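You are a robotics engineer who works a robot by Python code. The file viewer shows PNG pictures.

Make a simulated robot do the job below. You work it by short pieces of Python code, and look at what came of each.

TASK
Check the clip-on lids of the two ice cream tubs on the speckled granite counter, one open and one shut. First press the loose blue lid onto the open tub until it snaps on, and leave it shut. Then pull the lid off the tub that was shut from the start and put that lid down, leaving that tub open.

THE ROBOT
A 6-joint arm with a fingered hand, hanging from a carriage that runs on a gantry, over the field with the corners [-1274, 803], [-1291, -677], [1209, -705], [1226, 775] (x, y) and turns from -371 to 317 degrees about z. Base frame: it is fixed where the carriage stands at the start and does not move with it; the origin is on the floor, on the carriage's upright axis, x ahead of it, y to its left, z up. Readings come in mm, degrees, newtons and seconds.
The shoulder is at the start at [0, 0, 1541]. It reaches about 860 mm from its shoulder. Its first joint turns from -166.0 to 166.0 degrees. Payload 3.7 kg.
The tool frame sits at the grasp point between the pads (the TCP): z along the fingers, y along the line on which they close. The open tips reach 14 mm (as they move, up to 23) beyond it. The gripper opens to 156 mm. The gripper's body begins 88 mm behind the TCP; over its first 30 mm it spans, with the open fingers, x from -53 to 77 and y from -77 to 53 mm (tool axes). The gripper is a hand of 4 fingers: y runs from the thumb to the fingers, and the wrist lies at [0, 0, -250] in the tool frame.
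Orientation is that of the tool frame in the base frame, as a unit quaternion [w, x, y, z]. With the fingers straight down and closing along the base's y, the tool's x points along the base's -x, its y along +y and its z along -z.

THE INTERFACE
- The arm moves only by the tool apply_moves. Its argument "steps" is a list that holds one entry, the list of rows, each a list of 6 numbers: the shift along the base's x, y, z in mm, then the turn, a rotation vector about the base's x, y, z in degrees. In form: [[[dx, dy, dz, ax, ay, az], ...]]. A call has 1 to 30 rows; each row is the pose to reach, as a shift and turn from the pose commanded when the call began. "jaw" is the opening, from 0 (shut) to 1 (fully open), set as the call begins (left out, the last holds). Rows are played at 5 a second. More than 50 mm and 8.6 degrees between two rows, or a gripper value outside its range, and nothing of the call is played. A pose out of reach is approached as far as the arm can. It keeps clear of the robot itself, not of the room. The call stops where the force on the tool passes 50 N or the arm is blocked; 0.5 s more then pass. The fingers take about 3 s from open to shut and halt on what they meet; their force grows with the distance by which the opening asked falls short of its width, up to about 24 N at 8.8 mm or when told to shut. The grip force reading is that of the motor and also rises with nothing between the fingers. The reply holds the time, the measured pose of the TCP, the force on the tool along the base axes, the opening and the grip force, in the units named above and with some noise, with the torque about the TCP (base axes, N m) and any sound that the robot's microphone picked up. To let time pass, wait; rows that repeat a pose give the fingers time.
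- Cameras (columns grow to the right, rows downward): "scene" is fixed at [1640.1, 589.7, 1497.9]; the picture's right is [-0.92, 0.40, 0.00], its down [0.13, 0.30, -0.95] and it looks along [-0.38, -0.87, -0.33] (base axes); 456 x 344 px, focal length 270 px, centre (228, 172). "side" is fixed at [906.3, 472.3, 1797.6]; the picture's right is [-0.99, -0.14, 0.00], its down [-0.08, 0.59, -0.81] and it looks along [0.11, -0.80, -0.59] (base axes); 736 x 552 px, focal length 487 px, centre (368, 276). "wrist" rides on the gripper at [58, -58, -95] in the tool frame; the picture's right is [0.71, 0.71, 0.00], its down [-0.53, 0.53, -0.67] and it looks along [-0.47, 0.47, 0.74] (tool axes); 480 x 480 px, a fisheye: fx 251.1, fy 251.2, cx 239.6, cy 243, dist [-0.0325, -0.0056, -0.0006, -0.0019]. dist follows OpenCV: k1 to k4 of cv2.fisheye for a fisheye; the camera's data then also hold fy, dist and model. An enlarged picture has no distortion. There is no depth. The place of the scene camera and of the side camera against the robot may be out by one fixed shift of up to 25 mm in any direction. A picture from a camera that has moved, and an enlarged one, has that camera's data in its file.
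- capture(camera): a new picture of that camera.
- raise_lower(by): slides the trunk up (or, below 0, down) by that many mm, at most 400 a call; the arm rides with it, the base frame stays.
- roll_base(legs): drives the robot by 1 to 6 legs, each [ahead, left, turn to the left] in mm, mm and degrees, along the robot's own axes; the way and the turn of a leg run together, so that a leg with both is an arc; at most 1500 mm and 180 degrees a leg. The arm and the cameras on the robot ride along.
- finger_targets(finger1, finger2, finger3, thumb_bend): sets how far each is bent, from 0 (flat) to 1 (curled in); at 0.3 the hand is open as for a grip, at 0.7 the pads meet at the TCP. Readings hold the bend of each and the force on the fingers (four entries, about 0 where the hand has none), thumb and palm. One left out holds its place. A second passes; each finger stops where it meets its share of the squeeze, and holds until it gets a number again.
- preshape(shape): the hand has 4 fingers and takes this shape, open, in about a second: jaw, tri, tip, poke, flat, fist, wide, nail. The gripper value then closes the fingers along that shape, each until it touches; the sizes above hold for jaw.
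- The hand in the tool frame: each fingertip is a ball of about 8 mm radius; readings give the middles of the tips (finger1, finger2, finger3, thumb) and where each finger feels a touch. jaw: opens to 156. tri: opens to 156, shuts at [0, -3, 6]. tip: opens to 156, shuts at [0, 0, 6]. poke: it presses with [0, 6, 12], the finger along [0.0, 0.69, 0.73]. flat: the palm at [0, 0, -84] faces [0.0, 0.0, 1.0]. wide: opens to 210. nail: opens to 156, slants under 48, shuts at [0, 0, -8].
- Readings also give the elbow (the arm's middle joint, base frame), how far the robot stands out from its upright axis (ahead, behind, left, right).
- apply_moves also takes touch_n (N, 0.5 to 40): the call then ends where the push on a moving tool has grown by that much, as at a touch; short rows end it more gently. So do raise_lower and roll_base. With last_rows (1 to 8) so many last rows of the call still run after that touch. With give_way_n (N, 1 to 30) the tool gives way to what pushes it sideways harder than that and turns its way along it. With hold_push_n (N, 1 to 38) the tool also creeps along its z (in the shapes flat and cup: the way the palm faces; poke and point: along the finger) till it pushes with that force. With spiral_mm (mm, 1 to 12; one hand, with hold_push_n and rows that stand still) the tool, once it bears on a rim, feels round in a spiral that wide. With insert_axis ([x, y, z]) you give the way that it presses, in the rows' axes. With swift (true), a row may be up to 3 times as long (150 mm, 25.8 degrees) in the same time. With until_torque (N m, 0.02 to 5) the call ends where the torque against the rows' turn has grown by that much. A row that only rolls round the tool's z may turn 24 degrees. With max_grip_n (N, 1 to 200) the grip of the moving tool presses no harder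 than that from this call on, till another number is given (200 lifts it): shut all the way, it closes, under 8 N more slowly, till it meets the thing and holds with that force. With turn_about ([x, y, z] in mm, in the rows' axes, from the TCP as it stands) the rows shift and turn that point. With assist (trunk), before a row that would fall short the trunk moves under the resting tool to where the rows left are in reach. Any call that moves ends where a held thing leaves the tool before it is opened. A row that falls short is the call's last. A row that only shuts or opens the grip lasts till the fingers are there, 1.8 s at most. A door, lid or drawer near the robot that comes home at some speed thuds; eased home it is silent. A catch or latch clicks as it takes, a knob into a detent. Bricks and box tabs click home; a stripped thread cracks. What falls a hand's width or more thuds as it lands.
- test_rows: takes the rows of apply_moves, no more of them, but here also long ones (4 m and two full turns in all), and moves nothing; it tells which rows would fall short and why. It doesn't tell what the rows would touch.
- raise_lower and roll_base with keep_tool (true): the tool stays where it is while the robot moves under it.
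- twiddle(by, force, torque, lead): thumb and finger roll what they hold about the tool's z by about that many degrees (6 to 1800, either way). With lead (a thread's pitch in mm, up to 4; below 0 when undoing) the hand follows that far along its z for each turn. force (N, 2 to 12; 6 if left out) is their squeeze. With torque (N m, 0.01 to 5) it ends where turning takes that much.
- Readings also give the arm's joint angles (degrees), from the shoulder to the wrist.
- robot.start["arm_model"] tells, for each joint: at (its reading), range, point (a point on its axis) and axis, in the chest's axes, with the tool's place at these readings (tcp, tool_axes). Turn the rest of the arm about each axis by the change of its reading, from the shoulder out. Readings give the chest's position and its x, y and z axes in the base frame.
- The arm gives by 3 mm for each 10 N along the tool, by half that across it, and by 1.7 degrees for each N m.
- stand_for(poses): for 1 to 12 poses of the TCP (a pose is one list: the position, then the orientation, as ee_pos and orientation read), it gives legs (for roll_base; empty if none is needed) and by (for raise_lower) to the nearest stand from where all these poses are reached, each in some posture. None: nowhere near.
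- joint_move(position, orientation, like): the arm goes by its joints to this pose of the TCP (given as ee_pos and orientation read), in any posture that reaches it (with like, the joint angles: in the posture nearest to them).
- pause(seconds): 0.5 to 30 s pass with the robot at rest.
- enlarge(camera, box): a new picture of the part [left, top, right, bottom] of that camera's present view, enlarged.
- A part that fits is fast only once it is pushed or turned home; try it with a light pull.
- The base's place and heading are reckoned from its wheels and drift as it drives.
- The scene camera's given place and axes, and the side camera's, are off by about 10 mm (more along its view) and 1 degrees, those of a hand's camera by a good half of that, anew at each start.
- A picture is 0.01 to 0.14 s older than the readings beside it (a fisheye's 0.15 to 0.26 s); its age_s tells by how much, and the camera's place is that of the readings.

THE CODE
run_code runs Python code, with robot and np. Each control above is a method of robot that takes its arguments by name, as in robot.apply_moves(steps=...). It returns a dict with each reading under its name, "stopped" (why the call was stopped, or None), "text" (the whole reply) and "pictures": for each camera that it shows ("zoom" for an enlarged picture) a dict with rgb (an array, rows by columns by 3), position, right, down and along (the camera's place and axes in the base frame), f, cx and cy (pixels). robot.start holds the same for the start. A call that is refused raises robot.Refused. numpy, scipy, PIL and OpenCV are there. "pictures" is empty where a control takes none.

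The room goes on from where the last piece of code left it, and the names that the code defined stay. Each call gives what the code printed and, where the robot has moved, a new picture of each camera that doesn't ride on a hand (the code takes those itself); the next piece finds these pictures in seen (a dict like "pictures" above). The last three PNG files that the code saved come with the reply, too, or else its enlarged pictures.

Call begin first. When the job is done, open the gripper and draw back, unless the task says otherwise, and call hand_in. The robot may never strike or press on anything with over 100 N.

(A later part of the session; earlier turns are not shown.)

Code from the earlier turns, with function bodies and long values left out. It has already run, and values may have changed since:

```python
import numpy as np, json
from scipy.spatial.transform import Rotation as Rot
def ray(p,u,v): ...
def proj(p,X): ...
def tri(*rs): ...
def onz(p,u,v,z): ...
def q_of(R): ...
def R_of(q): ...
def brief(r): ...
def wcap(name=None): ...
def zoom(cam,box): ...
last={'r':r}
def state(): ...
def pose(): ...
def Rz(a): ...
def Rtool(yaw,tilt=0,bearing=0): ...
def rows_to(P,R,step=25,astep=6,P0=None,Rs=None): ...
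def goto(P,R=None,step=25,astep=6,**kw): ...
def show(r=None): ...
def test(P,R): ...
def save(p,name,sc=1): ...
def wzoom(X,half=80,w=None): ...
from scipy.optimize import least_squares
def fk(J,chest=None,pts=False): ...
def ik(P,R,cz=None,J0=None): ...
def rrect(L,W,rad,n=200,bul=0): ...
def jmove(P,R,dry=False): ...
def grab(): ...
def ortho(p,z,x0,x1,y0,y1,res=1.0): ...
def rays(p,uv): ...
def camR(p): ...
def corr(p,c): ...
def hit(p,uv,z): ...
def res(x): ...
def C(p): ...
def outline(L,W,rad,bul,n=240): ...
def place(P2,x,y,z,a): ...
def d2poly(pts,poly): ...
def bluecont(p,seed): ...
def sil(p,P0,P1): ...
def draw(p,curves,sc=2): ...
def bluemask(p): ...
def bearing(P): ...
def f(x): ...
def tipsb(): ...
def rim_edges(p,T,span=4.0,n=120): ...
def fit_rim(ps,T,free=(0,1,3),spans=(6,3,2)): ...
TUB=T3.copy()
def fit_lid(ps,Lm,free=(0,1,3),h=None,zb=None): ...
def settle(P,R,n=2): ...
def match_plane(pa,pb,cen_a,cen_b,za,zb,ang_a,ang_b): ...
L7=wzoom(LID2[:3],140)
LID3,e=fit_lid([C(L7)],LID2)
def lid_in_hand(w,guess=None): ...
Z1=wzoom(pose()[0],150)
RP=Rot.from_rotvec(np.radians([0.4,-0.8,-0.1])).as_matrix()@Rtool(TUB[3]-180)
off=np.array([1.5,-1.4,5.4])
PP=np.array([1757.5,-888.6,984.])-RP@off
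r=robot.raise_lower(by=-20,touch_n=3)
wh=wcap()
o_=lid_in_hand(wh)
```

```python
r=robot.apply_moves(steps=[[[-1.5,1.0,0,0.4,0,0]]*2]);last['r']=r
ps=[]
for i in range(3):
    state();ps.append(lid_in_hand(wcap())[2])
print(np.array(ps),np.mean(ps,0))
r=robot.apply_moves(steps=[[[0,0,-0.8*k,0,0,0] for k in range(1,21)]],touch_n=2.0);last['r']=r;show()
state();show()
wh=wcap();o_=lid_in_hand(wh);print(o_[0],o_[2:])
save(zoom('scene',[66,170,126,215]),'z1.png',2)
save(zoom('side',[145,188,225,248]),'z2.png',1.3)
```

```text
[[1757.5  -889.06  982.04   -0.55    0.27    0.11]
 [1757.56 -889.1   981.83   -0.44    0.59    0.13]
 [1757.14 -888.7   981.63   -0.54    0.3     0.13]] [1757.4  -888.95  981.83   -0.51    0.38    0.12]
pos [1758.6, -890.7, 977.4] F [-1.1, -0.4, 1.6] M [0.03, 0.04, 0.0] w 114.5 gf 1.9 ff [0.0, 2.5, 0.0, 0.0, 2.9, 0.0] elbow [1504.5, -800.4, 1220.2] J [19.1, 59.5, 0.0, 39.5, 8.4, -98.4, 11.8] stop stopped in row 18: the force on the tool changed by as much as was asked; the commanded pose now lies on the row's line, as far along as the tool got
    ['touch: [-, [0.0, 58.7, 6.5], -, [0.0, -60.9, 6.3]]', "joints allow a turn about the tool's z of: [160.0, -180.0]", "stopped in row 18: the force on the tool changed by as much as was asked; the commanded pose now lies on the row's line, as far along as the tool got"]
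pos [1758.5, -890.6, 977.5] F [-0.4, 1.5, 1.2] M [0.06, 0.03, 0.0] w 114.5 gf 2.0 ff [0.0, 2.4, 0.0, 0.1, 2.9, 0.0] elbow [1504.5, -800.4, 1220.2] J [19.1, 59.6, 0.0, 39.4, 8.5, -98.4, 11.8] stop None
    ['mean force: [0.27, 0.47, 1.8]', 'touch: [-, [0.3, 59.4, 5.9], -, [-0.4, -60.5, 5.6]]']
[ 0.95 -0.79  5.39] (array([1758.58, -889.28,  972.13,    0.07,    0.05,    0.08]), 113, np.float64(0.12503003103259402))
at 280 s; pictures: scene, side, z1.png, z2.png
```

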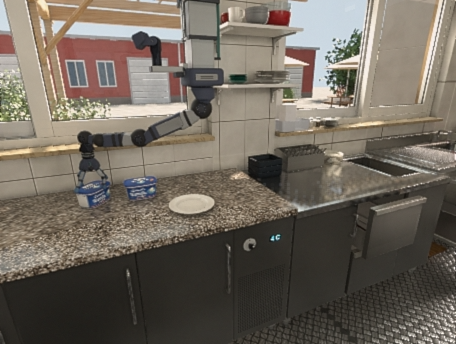

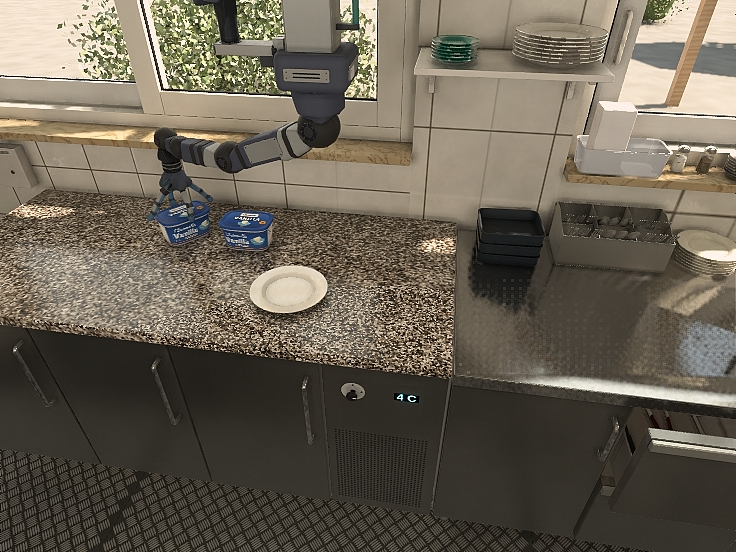

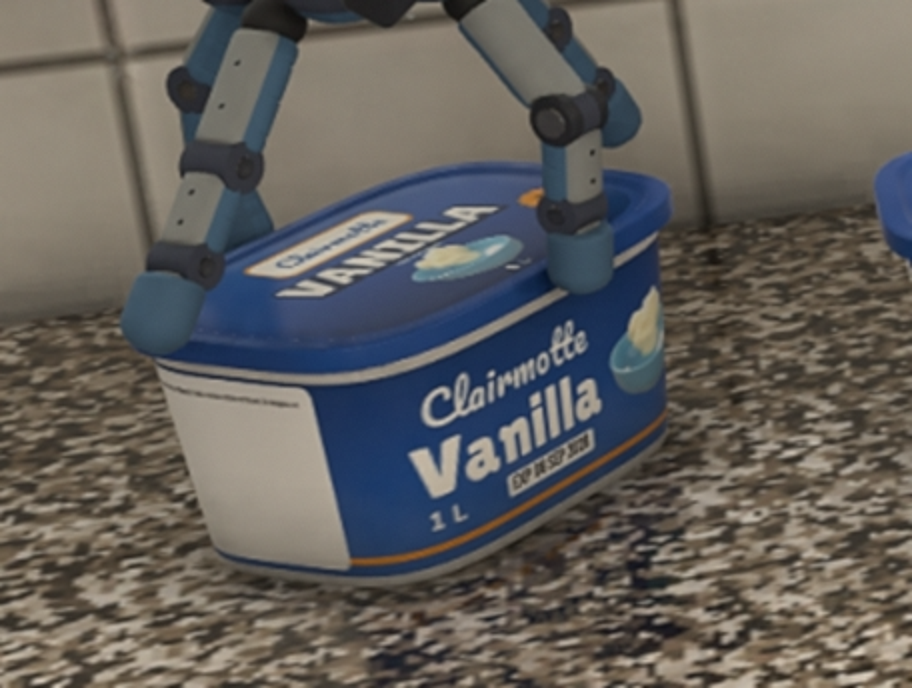

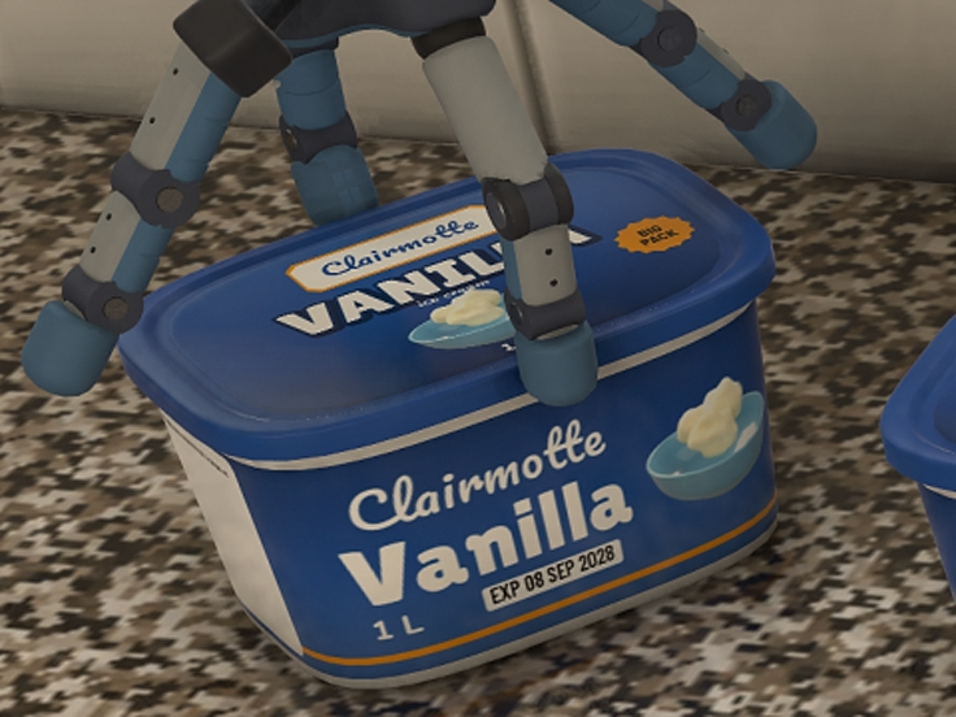

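```python
r=robot.apply_moves(steps=[[[0]*6]*6],jaw=1.0,max_grip_n=200);last['r']=r;show()
RV=Rtool(TUB[3]-180)
CT=np.array([1757.7,-888.8])
goto([*CT,1025],RV,step=6);show()
state();Lpre=wzoom([*CT,972],140)
def label_pose(pw,cen,ang):
    ua,ub=match_plane(C(L7),pw,LID3,cen,890,cen[2],LID3[3],ang)
    Xl=(hit(C(L7),ua,890.)-[LID3[0],LID3[1],890])@Rz(LID3[3])
    def f(x): return (proj(pw,Xl@(Rot.from_rotvec(np.radians(x[3:])).as_matrix()@Rz(ang)).T+x[:3])-ub).ravel()
    o=least_squares(f,np.r_[cen,0,0,0],loss='soft_l1',f_scale=.3)
    return o.x,len(ua),float(np.median(abs(o.fun)))
print(label_pose(C(Lpre),[*CT,972],TUB[3]))
pre_side=zoom('side',[145,188,225,248]);pre_scene=zoom('scene',[66,170,126,215])
r=robot.preshape(shape='jaw');r=robot.apply_moves(steps=[[[0]*6]*10],jaw=0.35);last['r']=r;print(r['fingertips'])
r=robot.raise_lower(by=-25);last['r']=r;show()
goto([*CT,995],RV,step=3)
r=robot.apply_moves(steps=[[[0,0,-0.8*k,0,0,0] for k in range(1,21)]],touch_n=3.0);last['r']=r;show()
state();show()
save(zoom('side',[145,188,225,248]),'z2.png',1.3)
```

```text
pos [1758.6, -890.8, 977.0] F [0.8, 0.3, -0.2] M [0.0, 0.0, 0.01] w 154.8 gf 0.1 ff [0.1, 0.0, 0.0, 0.1, 0.1, 0.1] elbow [1503.6, -801.5, 1220.5] J [19.1, 59.5, 0.0, 39.5, 8.4, -98.3, 11.9] stop None
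    ['mean force: [-0.11, 0.14, 0.27]', "joints allow a turn about the tool's z of: [160.0, -180.0]", 'heard: snap']
pos [1758.0, -888.5, 1023.7] F [0.4, -0.2, 0.2] M [0.03, -0.01, 0.01] w 154.8 gf 0.0 ff [0.1, 0.0, 0.0, 0.0, 0.1, 0.1] elbow [1506.2, -803.2, 1228.7] J [19.4, 61.6, 0.0, 45.3, 0.9, -107.1, 19.0] stop None
    ["joints allow a turn about the tool's z of: [150.0, -190.0]"]
(array([1758.09, -888.73,  973.01,   -0.02,    0.08,   -0.17]), 113, 0.1781180574427026)
[[35.4, 0.3, 6.1], [0.2, 35.0, 6.0], [-34.7, -0.6, 5.7], [0.9, -34.6, 5.5]]
pos [1756.8, -889.6, 1000.1] F [-0.7, 0.2, 0.4] M [0.0, -0.01, 0.04] w 54.7 gf 0.0 ff [0.0, 0.0, 0.0, 0.0, 0.1, 0.0] elbow [1506.0, -804.9, 1208.3] J [19.4, 61.5, 0.0, 45.0, 0.9, -106.7, 19.0] stop None
pos [1758.4, -888.3, 988.0] F [-0.4, 0.9, 0.9] M [0.06, -0.03, 0.04] w 54.5 gf 0.0 ff [1.6, 0.0, 0.1, 0.1, 0.0, 0.1] elbow [1505.4, -802.9, 1205.3] J [19.4, 60.8, 0.0, 44.0, -0.9, -104.7, 20.4] stop stopped in row 12: the force on the tool changed by as much as was asked; the commanded pose now lies on the row's line, as far along as the tool got
    ['touch: [[33.3, -0.3, 15.2], -, -, -]', "joints allow a turn about the tool's z of: [150.0, -190.0]", "stopped in row 12: the force on the tool changed by as much as was asked; the commanded pose now lies on the row's line, as far along as the tool got"]
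pos [1758.4, -888.2, 987.8] F [0.4, -0.3, 1.5] M [0.06, -0.04, 0.02] w 54.5 gf 0.0 ff [1.3, 0.1, 0.0, 0.0, 0.0, 0.0] elbow [1502.7, -804.5, 1206.8] J [19.4, 60.7, 0.0, 44.1, -0.9, -104.7, 20.4] stop None
    ['mean force: [-0.65, 0.28, 1.26]', 'touch: [[33.7, 0.2, 15.5], -, -, -]']
at 295 s; pictures: scene, side, z2.png
```

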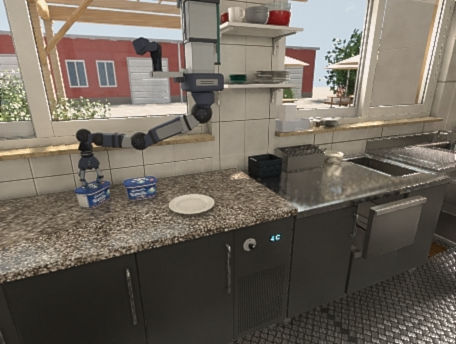

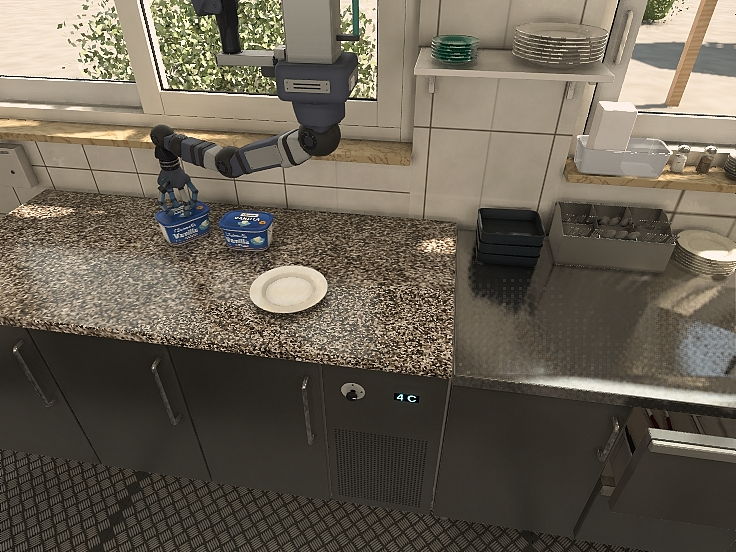

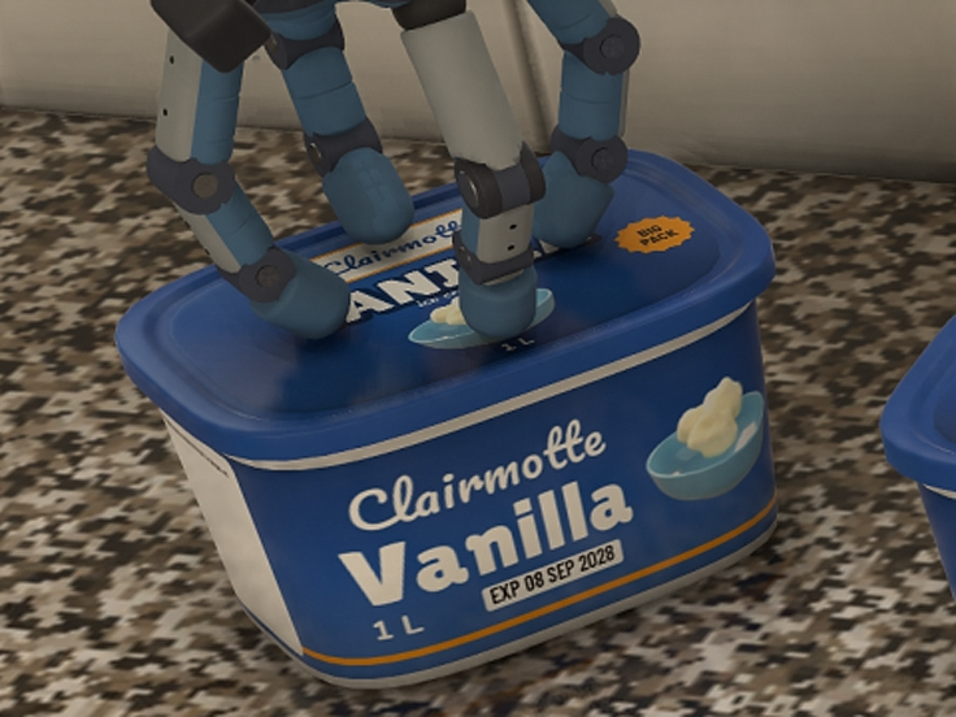

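```python
for i in range(16):
    r=robot.apply_moves(steps=[[[0,0,-1.2,0,0,0]]*3]);last['r']=r
    p,R=pose()
    print(i,r['ee_pos'],r.get('mean force'),r['finger forces'],np.round(tipsb()[:,2].mean(),1),r.get('heard'),r['stopped'])
    if r['contact_force'][2]>25 or r['stopped']: break
r=robot.pause(seconds=1.0);last['r']=r;show()
z=zoom('side',[145,188,225,248]);save(z,'z2.png',1.3)
```

```text
0 [1758.5, -888.2, 987.5] [-0.42, 0.17, 2.78] [1.7, 0.2, 0.1, 0.1, 1.4, 0.0] 981.8 None None
1 [1757.9, -889.0, 987.6] [-1.85, 0.59, 6.76] [4.6, 0.1, 0.3, 0.0, 1.8, 0.1] 981.9 None None
2 [1758.0, -889.1, 987.8] [-1.92, 0.04, 9.65] [4.4, 0.0, 4.3, 0.1, 0.7, 0.0] 982.1 None None
3 [1758.1, -889.1, 987.6] [-2.53, 0.33, 11.12] [5.4, 0.0, 3.0, 0.0, 2.4, 0.0] 981.9 None None
4 [1758.1, -889.1, 987.6] [-3.12, 0.66, 12.94] [6.8, 0.4, 3.4, 0.2, 2.8, 0.0] 981.9 None None
5 [1759.1, -888.8, 986.6] [-5.1, 1.55, 17.31] [9.3, 0.0, 7.0, 0.1, 1.6, 0.0] 980.7 None None
6 [1759.1, -889.0, 986.4] [-5.43, 3.07, 19.75] [5.7, 0.3, 8.7, 0.0, 4.8, 0.0] 980.6 None None
7 [1759.0, -888.9, 986.4] [-5.43, 1.37, 21.0] [8.3, 0.3, 8.2, 0.0, 4.1, 0.0] 980.5 None None
8 [1760.2, -888.4, 988.5] [-5.92, 0.85, 23.55] [12.5, 3.0, 3.0, 0.1, 4.8, 0.1] 982.6 None None
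9 [1760.5, -888.5, 988.5] [-4.88, 0.41, 25.04] [11.5, 0.7, 6.9, 0.0, 5.5, 0.0] 982.4 None None
pos [1761.1, -889.6, 986.7] F [-2.9, 0.2, 22.5] M [0.04, -0.04, 0.11] w 55.7 gf 0.1 ff [11.8, 1.9, 8.9, 0.0, 0.0, 0.0] elbow [1506.4, -804.5, 1207.6] J [19.3, 61.0, 0.0, 43.1, -0.6, -103.8, 20.0] stop None
    ['mean force: [-3.87, 0.56, 23.97]', 'touch: [[34.0, -1.6, 14.6], [0.0, 34.4, 15.4], [-34.3, -2.2, 15.0], -]']
at 304 s; pictures: scene, side, z2.png
```

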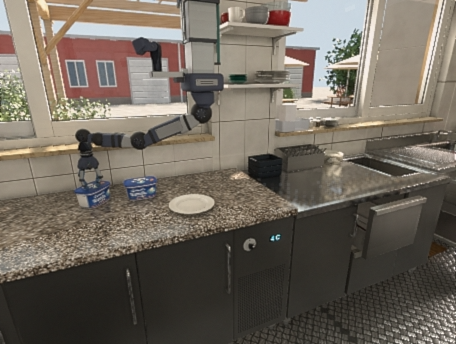

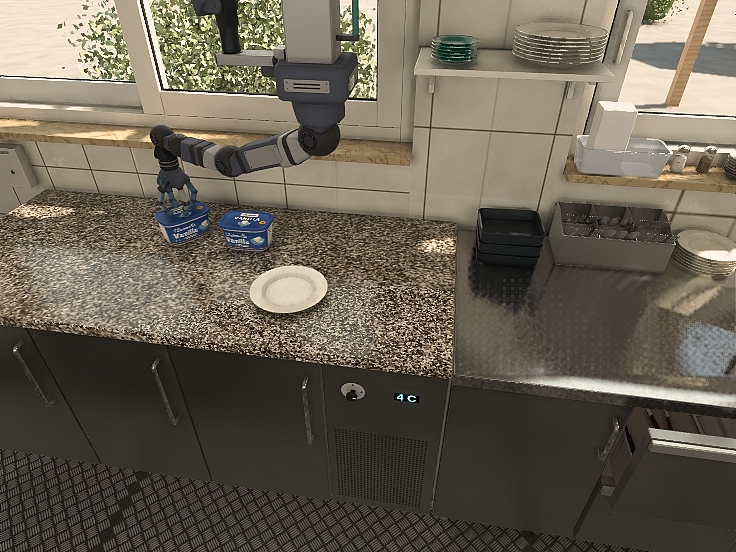

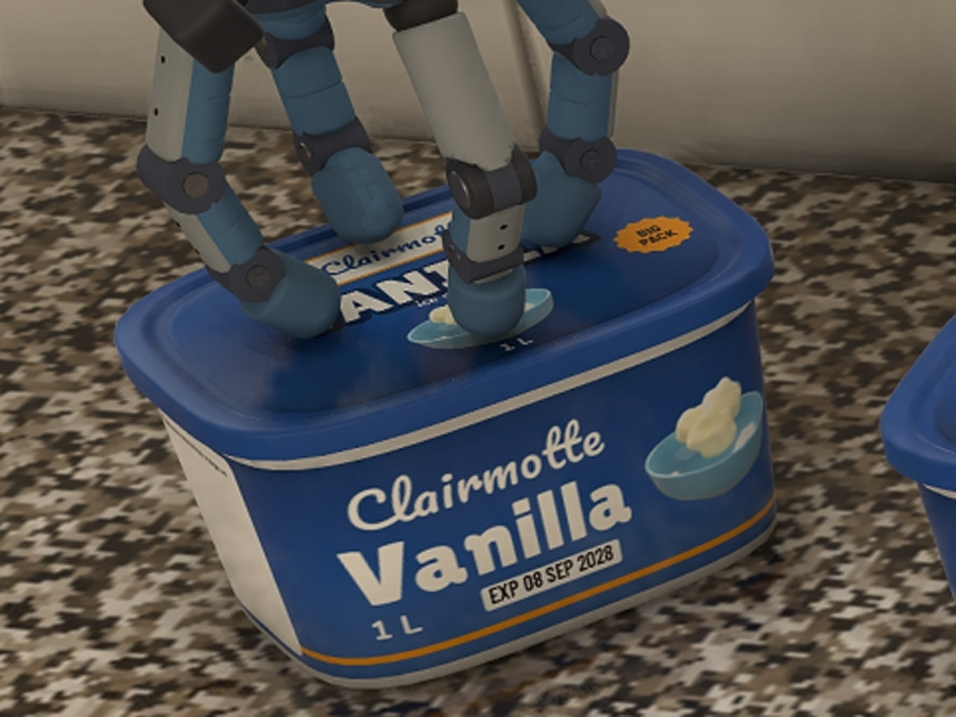

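```python
r=robot.apply_moves(steps=[[[0,0,3*k,0,0,0] for k in range(1,11)]]);last['r']=r;show()
r=robot.raise_lower(by=25);r=robot.preshape(shape='wide');r=robot.apply_moves(steps=[[[0]*6]*8],jaw=1.0);last['r']=r;show()
state();Lpost=wzoom([*CT,972],140)
print(label_pose(C(Lpost),[*CT,972],TUB[3]))
save(zoom('scene',[70,165,170,220]),'z1.png',2)
save(zoom('side',[150,185,285,260]),'z2.png',1.5)
r=robot.raise_lower(by=60);last['r']=r
print(ik(np.array([1540,-880,1060]),Rtool(-160),1600))
w=wcap('w.png')
```

```text
pos [1757.9, -886.8, 1006.6] F [0.5, -0.3, -0.5] M [-0.01, 0.0, 0.0] w 53.6 gf 0.1 ff [0.0, 0.0, 0.0, 0.0, 0.1, 0.1] elbow [1506.8, -804.8, 1206.8] J [19.3, 61.6, 0.0, 46.0, -1.0, -107.5, 20.6] stop None
    ["joints allow a turn about the tool's z of: [150.0, -190.0]"]
pos [1758.7, -887.8, 1031.1] F [-0.7, -0.2, -0.2] M [0.01, 0.0, -0.02] w 209.9 gf 0.1 ff [0.0, 0.1, 0.0, 0.0, 0.0, 0.1] elbow [1505.5, -803.1, 1235.5] J [19.3, 61.7, 0.0, 45.9, -1.0, -107.5, 20.6] stop None
    ['mean force: [-0.2, -0.02, -0.14]', "joints allow a turn about the tool's z of: [150.0, -190.0]"]
(array([1758.32, -888.37,  972.06,    0.19,   -0.09,   -0.18]), 114, 0.06304026538424523)
(array([ 37.87,  26.8 ,   0.  ,  64.41, -84.  , -92.23, 116.75]), 34.5, array([1354.78, -814.79, 1312.94]))
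at 312 s; pictures: scene, side, z1.png, z2.png, w.png
```

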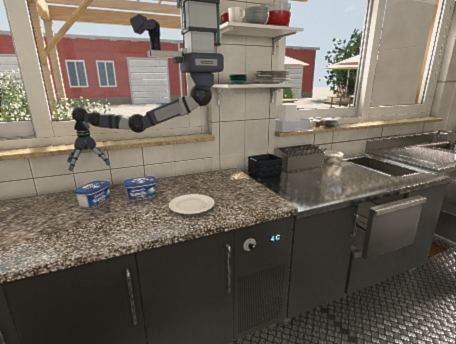

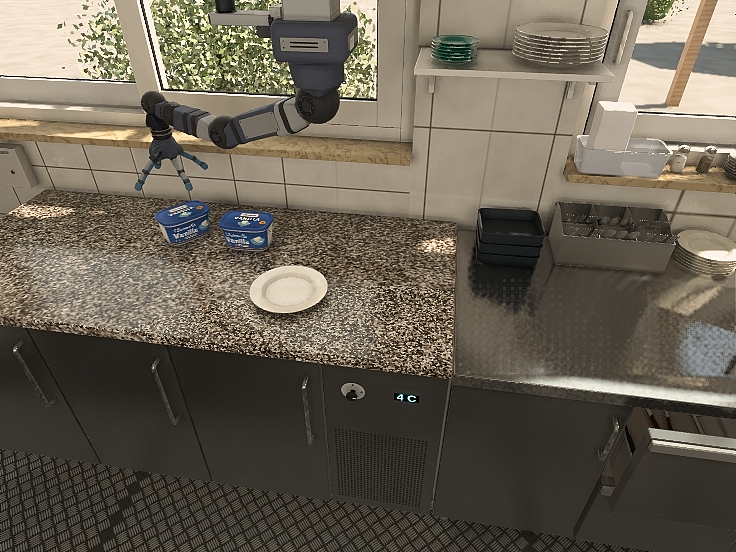

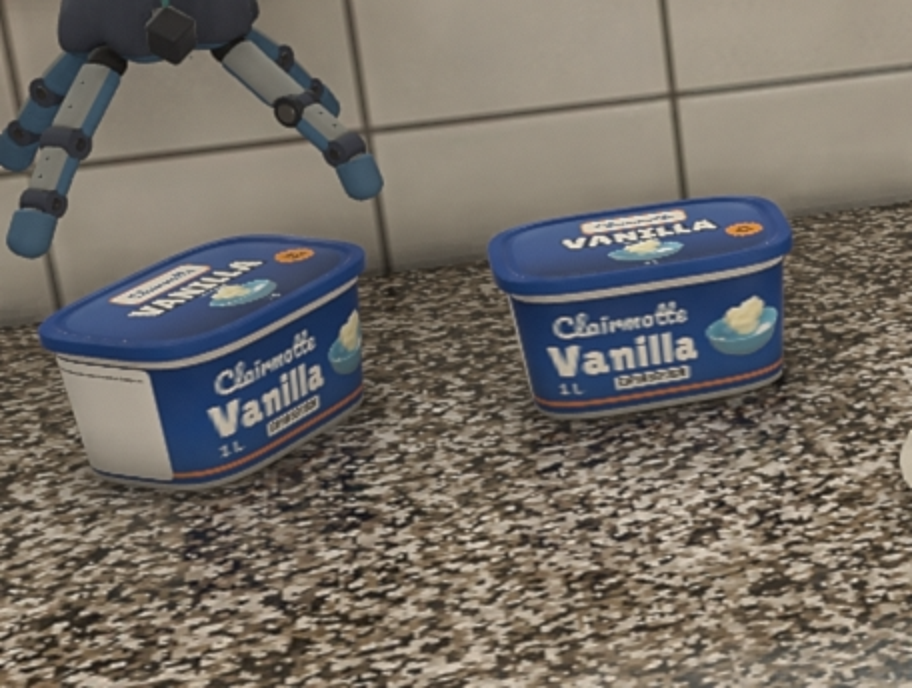

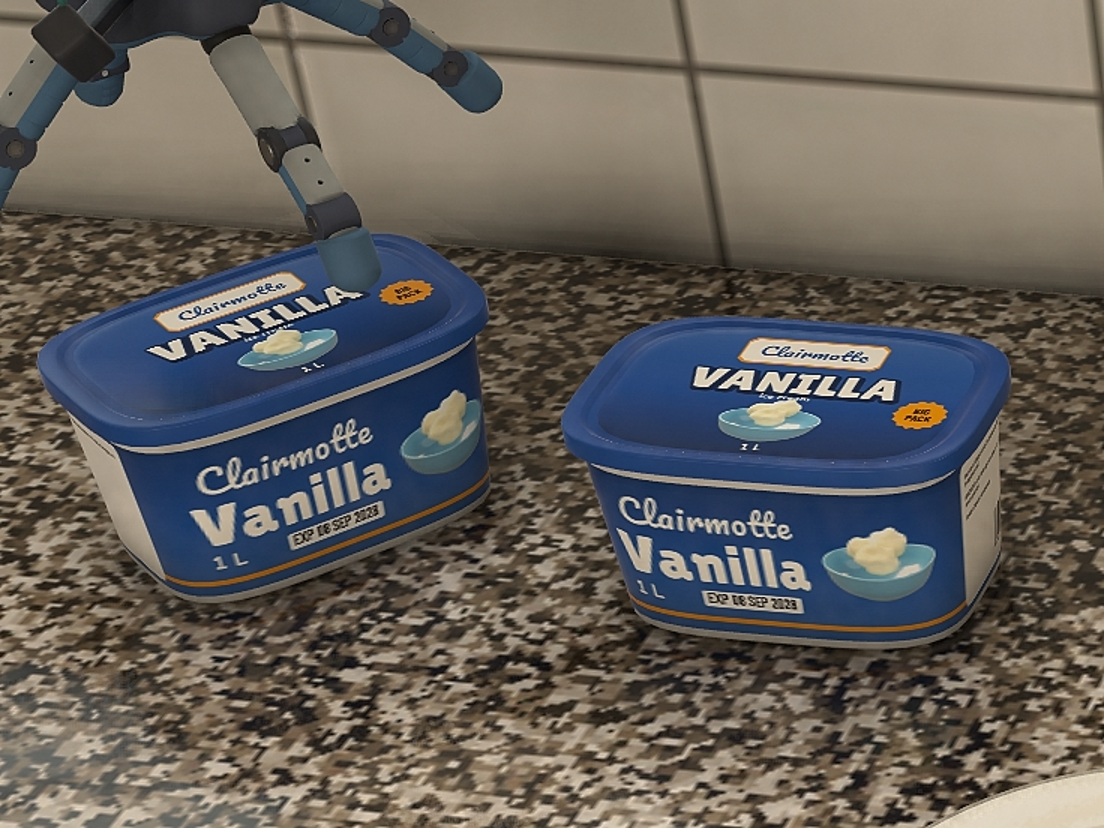

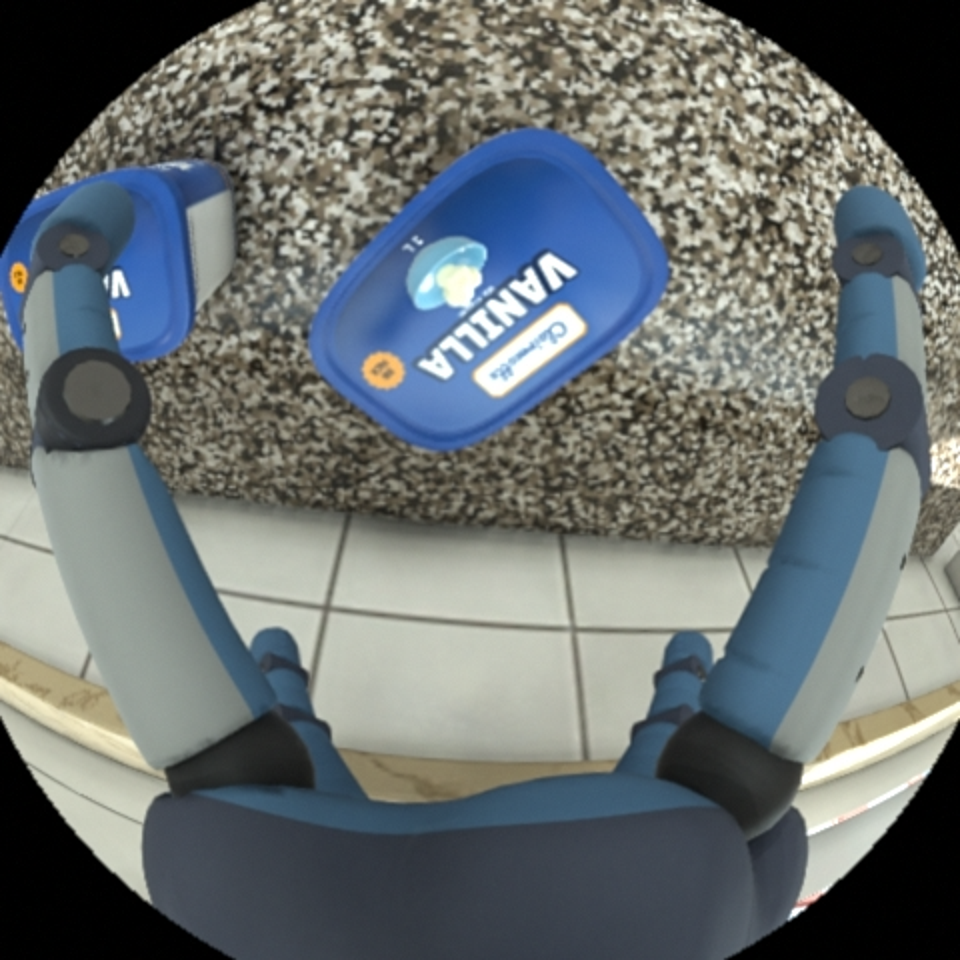

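```python
CT=np.array([1758.2,-888.6])
r=robot.preshape(shape='nail');r=robot.apply_moves(steps=[[[0]*6]*6],jaw=1.0);last['r']=r
r=robot.raise_lower(by=-90);last['r']=r
settle([*CT,990],RV)
goto([*CT,974],RV,step=2,touch_n=2);show()
for j in (0.80,0.76,0.73):
    r=robot.apply_moves(steps=[[[0]*6]*5],jaw=j,max_grip_n=5);last['r']=r;print(j,r['fingertips']);show()
    if min(r['finger forces'][1],r['finger forces'][4])>3: break
r=robot.pause(seconds=1.5);F0=np.array(r['mean force']);print(F0)
tot=0
for i in range(8):
    r=robot.apply_moves(steps=[[[0,0,0.4,0,0,0]]*6]);last['r']=r;tot+=.4
    print(round(tot,1),r['ee_pos'],r.get('mean force'),r['finger forces'],r.get('heard'),r.get('touch'))
    if r['mean force'][2]<-1.2: break
print(label_pose(C(wcap()),[*CT,972],TUB[3]))
r=robot.apply_moves(steps=[[[0,0,-tot,0,0,0]]*3]);last['r']=r;show()
save(zoom('side',[145,188,225,248]),'z2.png',1.3)
```

```text
settled [1759.8 -889.2  990.1] [-0.2   0.16 -0.15]
pos [1757.7, -887.6, 974.9] F [-0.6, 0.4, -0.1] M [0.01, 0.01, 0.03] w 155.5 gf 0.1 ff [0.0, 0.1, 0.1, 0.0, 0.0, 0.0] elbow [1505.6, -803.3, 1197.7] J [19.3, 60.5, 0.0, 42.6, 0.9, -103.1, 19.3] stop None
    ["joints allow a turn about the tool's z of: [150.0, -190.0]"]
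0.8 [[113.9, 0.4, -10.8], [0.2, 70.1, 6.8], [-115.1, -1.0, -11.4], [0.2, -70.5, 7.2]]
pos [1757.9, -887.6, 975.0] F [0.0, 0.9, 0.4] M [-0.03, -0.01, -0.01] w 125.1 gf 0.0 ff [0.1, 0.0, 0.1, 0.0, 0.1, 0.1] elbow [1505.6, -803.3, 1197.7] J [19.3, 60.5, 0.0, 42.6, 0.9, -103.1, 19.3] stop None
    ['mean force: [0.13, -0.17, 0.1]', "joints allow a turn about the tool's z of: [150.0, -190.0]"]
0.76 [[110.0, 0.0, -6.6], [0.2, 67.6, 5.8], [-106.8, 0.0, -4.9], [-0.2, -66.6, 6.0]]
pos [1758.0, -887.8, 975.0] F [0.6, -1.0, 0.1] M [0.02, 0.05, 0.03] w 117.9 gf 0.5 ff [0.0, 1.2, 0.0, 0.0, 0.3, 0.0] elbow [1505.6, -803.3, 1197.7] J [19.3, 60.6, 0.0, 42.5, 0.9, -103.0, 19.2] stop None
    ['mean force: [0.69, -0.49, -0.2]', 'touch: [-, [0.2, 60.9, 5.0], -, -]', "joints allow a turn about the tool's z of: [150.0, -190.0]"]
0.73 [[96.1, 0.0, 2.0], [-0.1, 66.7, 5.9], [-99.5, -0.2, -0.1], [-0.7, -64.7, 5.6]]
pos [1758.0, -887.8, 975.0] F [0.2, -1.8, -0.6] M [-0.03, -0.02, -0.02] w 116.2 gf 5.3 ff [0.0, 4.9, 0.1, 0.1, 3.9, 0.0] elbow [1505.6, -803.3, 1197.7] J [19.3, 60.6, 0.0, 42.6, 0.9, -103.0, 19.3] stop None
    ['mean force: [0.74, -0.49, 0.09]', 'touch: [-, [0.5, 61.1, 6.3], -, [0.2, -58.6, 6.5]]', "joints allow a turn about the tool's z of: [150.0, -190.0]"]
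[ 0.31 -0.69 -0.11]
0.4 [1758.3, -888.0, 974.8] [-0.06, -0.32, 0.02] [0.2, 4.6, 1.2, 0.1, 4.0, 0.1] None [None, [-0.7, 60.5, 5.9], [-89.1, -0.3, 1.0], [0.6, -59.9, 6.4]]
0.8 [1758.3, -888.0, 975.2] [0.14, 0.18, -0.17] [0.1, 4.3, 1.1, 0.1, 4.1, 0.0] None [None, [-0.6, 60.3, 6.5], [-88.6, -0.3, 0.6], [0.5, -59.6, 6.3]]
1.2 [1758.4, -887.7, 974.1] [-0.05, 0.02, -0.89] [0.2, 4.3, 1.0, 0.1, 4.0, 0.0] None [None, [-0.3, 59.0, 6.9], [-88.8, -0.5, 1.9], [-0.2, -60.0, 5.7]]
1.6 [1757.4, -889.3, 974.8] [1.01, -0.47, -1.05] [0.1, 4.6, 0.8, 0.0, 3.9, 0.1] None [None, [0.9, 60.7, 5.7], [-88.4, -0.5, 1.8], [0.3, -59.0, 6.3]]
2.0 [1757.5, -889.4, 975.0] [0.17, -0.14, -2.13] [0.1, 4.5, 0.7, 0.0, 4.0, 0.1] None [None, [0.4, 61.1, 7.2], [-89.5, 0.8, 2.0], [0.5, -59.2, 5.6]]
(array([1756.65, -889.63,  971.44,    0.04,    0.18,   -0.19]), 113, 0.14257457749560842)
pos [1757.5, -889.4, 974.5] F [-0.4, 0.5, 0.2] M [-0.01, -0.09, 0.02] w 126.8 gf 4.6 ff [0.3, 4.3, 1.0, 0.0, 4.2, 0.1] elbow [1504.4, -799.2, 1198.1] J [19.3, 60.3, 0.0, 43.4, 0.8, -103.4, 19.4] stop None
    ['mean force: [-0.19, 0.44, 0.44]', 'touch: [-, [-0.4, 60.9, 7.2], [-88.7, 0.5, 2.1], [-0.4, -58.7, 5.4]]', "joints allow a turn about the tool's z of: [150.0, -190.0]"]
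at 337 s; pictures: scene, side, z2.png
```

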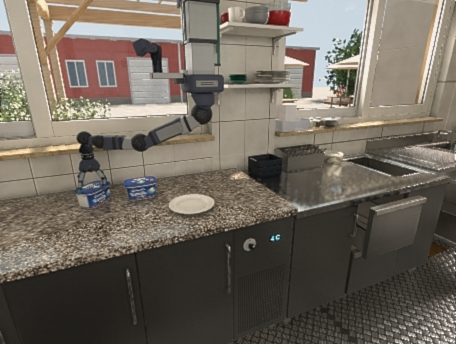

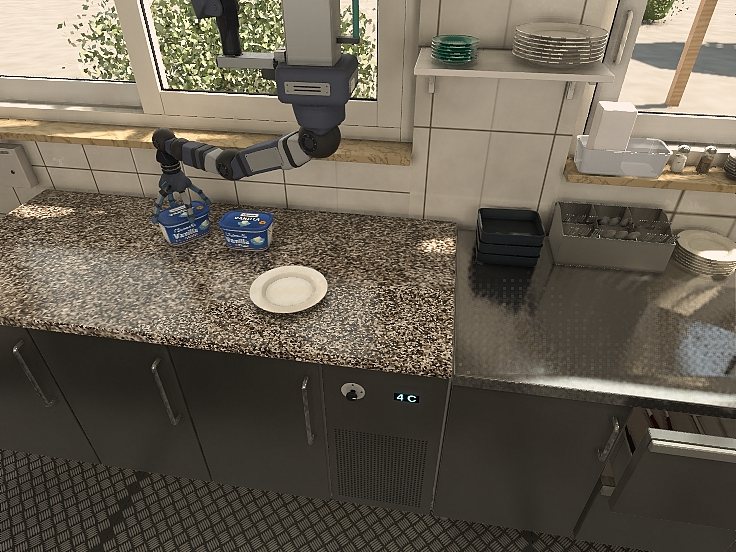

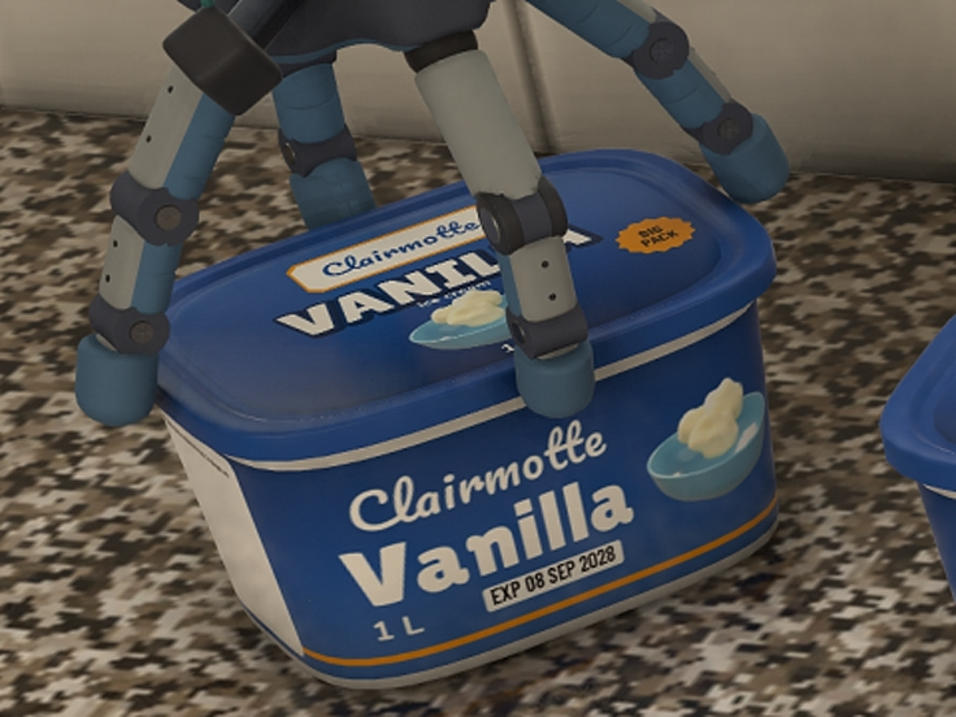

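```python
r=robot.apply_moves(steps=[[[0]*6]*8],jaw=1.0,max_grip_n=200);last['r']=r;show()
r=robot.raise_lower(by=30,touch_n=2);last['r']=r;show()
r=robot.raise_lower(by=90);last['r']=r;show();print(r['chest position'])
r=robot.roll_base(legs=[[-92,32,0]]);last['r']=r;print(r['chest position'])
cz=r['chest position'][2]
b=bearing(CT);RT=Rtool(TUB[3]-180,19,b)
nrm=np.array([np.cos(np.radians(TUB[3]-90)),np.sin(np.radians(TUB[3]-90))])
PT=np.array([*(CT+0*nrm-2*np.array([np.cos(np.radians(b)),np.sin(np.radians(b))])),952+cz-1275])
print(PT)
jmove(PT,RT)
state();w=wcap('w.png')
lp=label_pose(C(w),[*CT,972],TUB[3]);print(lp)
```

```text
pos [1757.7, -888.0, 974.7] F [0.1, 0.1, -0.4] M [0.0, -0.01, 0.01] w 154.2 gf 0.0 ff [0.0, 0.0, 0.1, 0.0, 0.0, 0.0] elbow [1504.6, -804.2, 1196.8] J [19.3, 60.3, 0.0, 43.0, 0.9, -103.2, 19.3] stop None
    ['mean force: [0.09, 0.06, -0.12]', "joints allow a turn about the tool's z of: [150.0, -190.0]"]
pos [1756.9, -888.6, 1004.4] F [-0.3, -0.8, 0.8] M [0.01, -0.02, 0.02] w 154.2 gf 0.1 ff [0.0, 0.1, 0.1, 0.1, 0.0, 0.0] elbow [1501.8, -802.3, 1229.7] J [19.3, 60.1, 0.0, 42.9, 0.9, -103.0, 19.3] stop None
pos [1757.8, -888.0, 1091.8] F [-0.6, -0.4, 0.0] M [0.01, 0.0, 0.0] w 154.2 gf 0.0 ff [0.1, 0.1, 0.0, 0.0, 0.0, 0.0] elbow [1506.7, -801.4, 1317.1] J [19.3, 60.4, 0.0, 43.0, 0.9, -103.3, 19.3] stop None
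[1208.8, -702.4, 1453.3]
[1116.2, -670.0, 1453.7]
[1756.31 -887.96 1130.7 ]
J [ 19.58  67.54   0.    32.31  -0.   -80.86  19.66] err 0.0 elbow [1425.8  -775.44 1356.58] tips box [1593.78 -978.22 1088.2 ] [1823.04 -765.08 1154.36]
pos [1754.8, -887.4, 1130.0] F [-0.3, -0.1, -0.3] M [0.0, 0.05, 0.01] w 154.2 gf 0.0 ff [0.1, 0.0, 0.0, 0.1, 0.0, 0.1] elbow [1427.0, -777.1, 1357.3] J [19.7, 67.6, 0.0, 32.1, -0.5, -80.9, 20.4] stop None
(array([1757.6 , -887.92,  974.27,    0.38,    0.25,   -0.25]), 114, 0.0634991021437088)
at 348 s; pictures: scene, side, w.png
```

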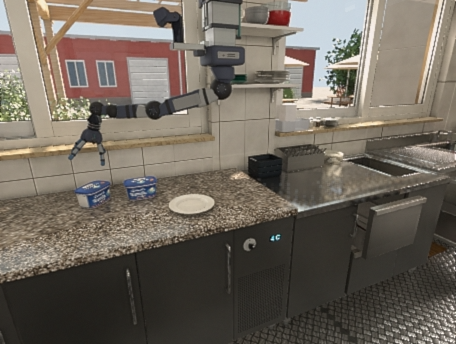

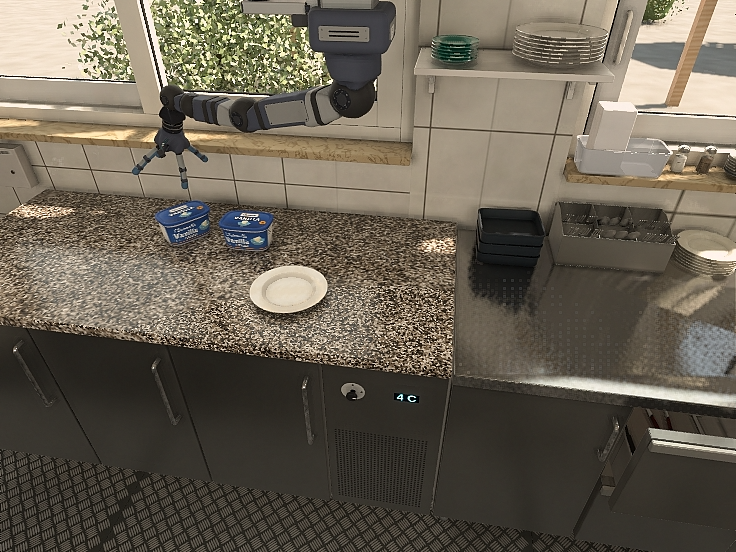

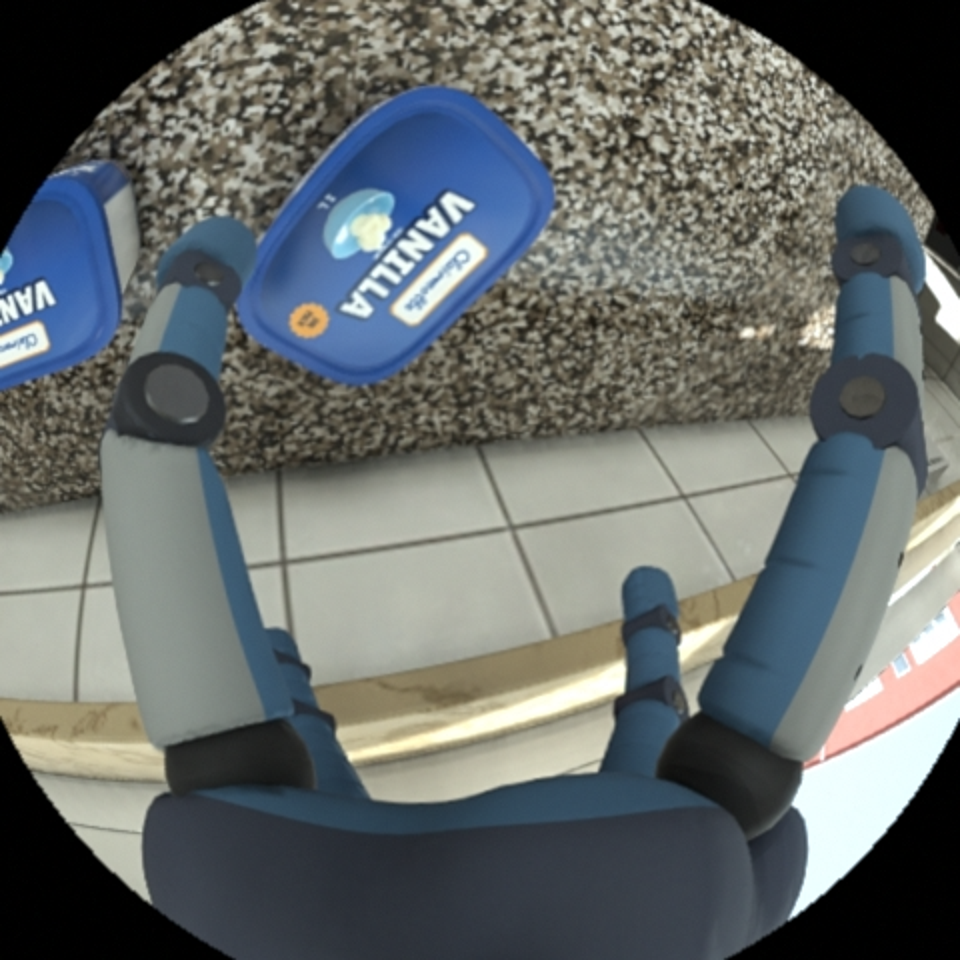

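```python
r=robot.raise_lower(by=-100);last['r']=r
dz=954-r['ee_pos'][2]
r=robot.raise_lower(by=dz,touch_n=2);last['r']=r;show()
for j in (0.80,0.75,0.71,0.68):
    r=robot.apply_moves(steps=[[[0]*6]*5],jaw=j,max_grip_n=5);last['r']=r;print(j,r['fingertips']);show()
    if min(r['finger forces'][1],r['finger forces'][4])>2.5: break
save(zoom('scene',[55,155,131,212]),'z1.png',2)
w=wcap('w.png')
```

```text
pos [1756.8, -888.5, 954.8] F [-0.1, -0.5, 0.0] M [-0.03, 0.0, 0.02] w 154.2 gf 0.1 ff [0.1, 0.0, 0.1, 0.0, 0.1, 0.0] elbow [1425.9, -779.5, 1181.0] J [19.6, 67.7, 0.0, 32.0, -0.6, -80.8, 20.4] stop None
0.8 [[113.6, 0.1, -10.1], [-0.3, 71.0, 6.8], [-115.7, 0.2, -10.9], [-0.3, -69.4, 6.4]]
pos [1754.6, -888.4, 954.9] F [-0.5, -0.1, 1.0] M [0.03, -0.01, 0.01] w 125.3 gf 0.0 ff [0.0, 0.0, 0.1, 0.0, 0.0, 0.1] elbow [1424.3, -778.2, 1178.3] J [19.7, 67.6, 0.0, 32.1, -0.6, -80.9, 20.4] stop None
    ['mean force: [-0.02, -0.39, 0.45]', "joints allow a turn about the tool's z of: [150.0, -190.0]"]
0.75 [[115.1, -0.2, -11.5], [-0.5, 67.5, 6.3], [-115.5, 0.4, -12.2], [0.1, -66.9, 5.8]]
pos [1754.9, -888.4, 955.0] F [1.0, -2.0, -0.3] M [0.02, -0.04, 0.01] w 118.9 gf 0.0 ff [0.0, 1.5, 0.0, 0.0, 0.0, 0.0] elbow [1426.2, -775.2, 1179.8] J [19.7, 67.7, 0.0, 31.9, -0.9, -80.8, 20.7] stop None
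    ['mean force: [0.7, -1.36, 0.6]', 'touch: [-, [-0.1, 62.1, 3.0], -, -]', "joints allow a turn about the tool's z of: [150.0, -190.0]"]
0.71 [[101.0, -0.3, -1.1], [-0.2, 67.8, 6.1], [-109.1, 0.7, -6.1], [-0.5, -65.0, 6.0]]
pos [1755.3, -889.3, 954.4] F [0.4, -2.0, 2.2] M [-0.03, 0.22, -0.02] w 116.5 gf 5.0 ff [4.4, 5.0, 9.1, 0.0, 3.0, 0.0] elbow [1427.1, -772.6, 1182.4] J [19.6, 68.1, 0.0, 31.5, 0.3, -81.0, 19.4] stop None
    ['mean force: [-0.34, -1.99, 2.08]', 'touch: [[92.1, 0.2, -7.8], [1.0, 62.1, 4.1], [-81.5, -0.9, -27.8], [-0.3, -59.1, 7.9]]', "joints allow a turn about the tool's z of: [150.0, -190.0]"]
at 365 s; pictures: scene, side, z1.png, w.png
```

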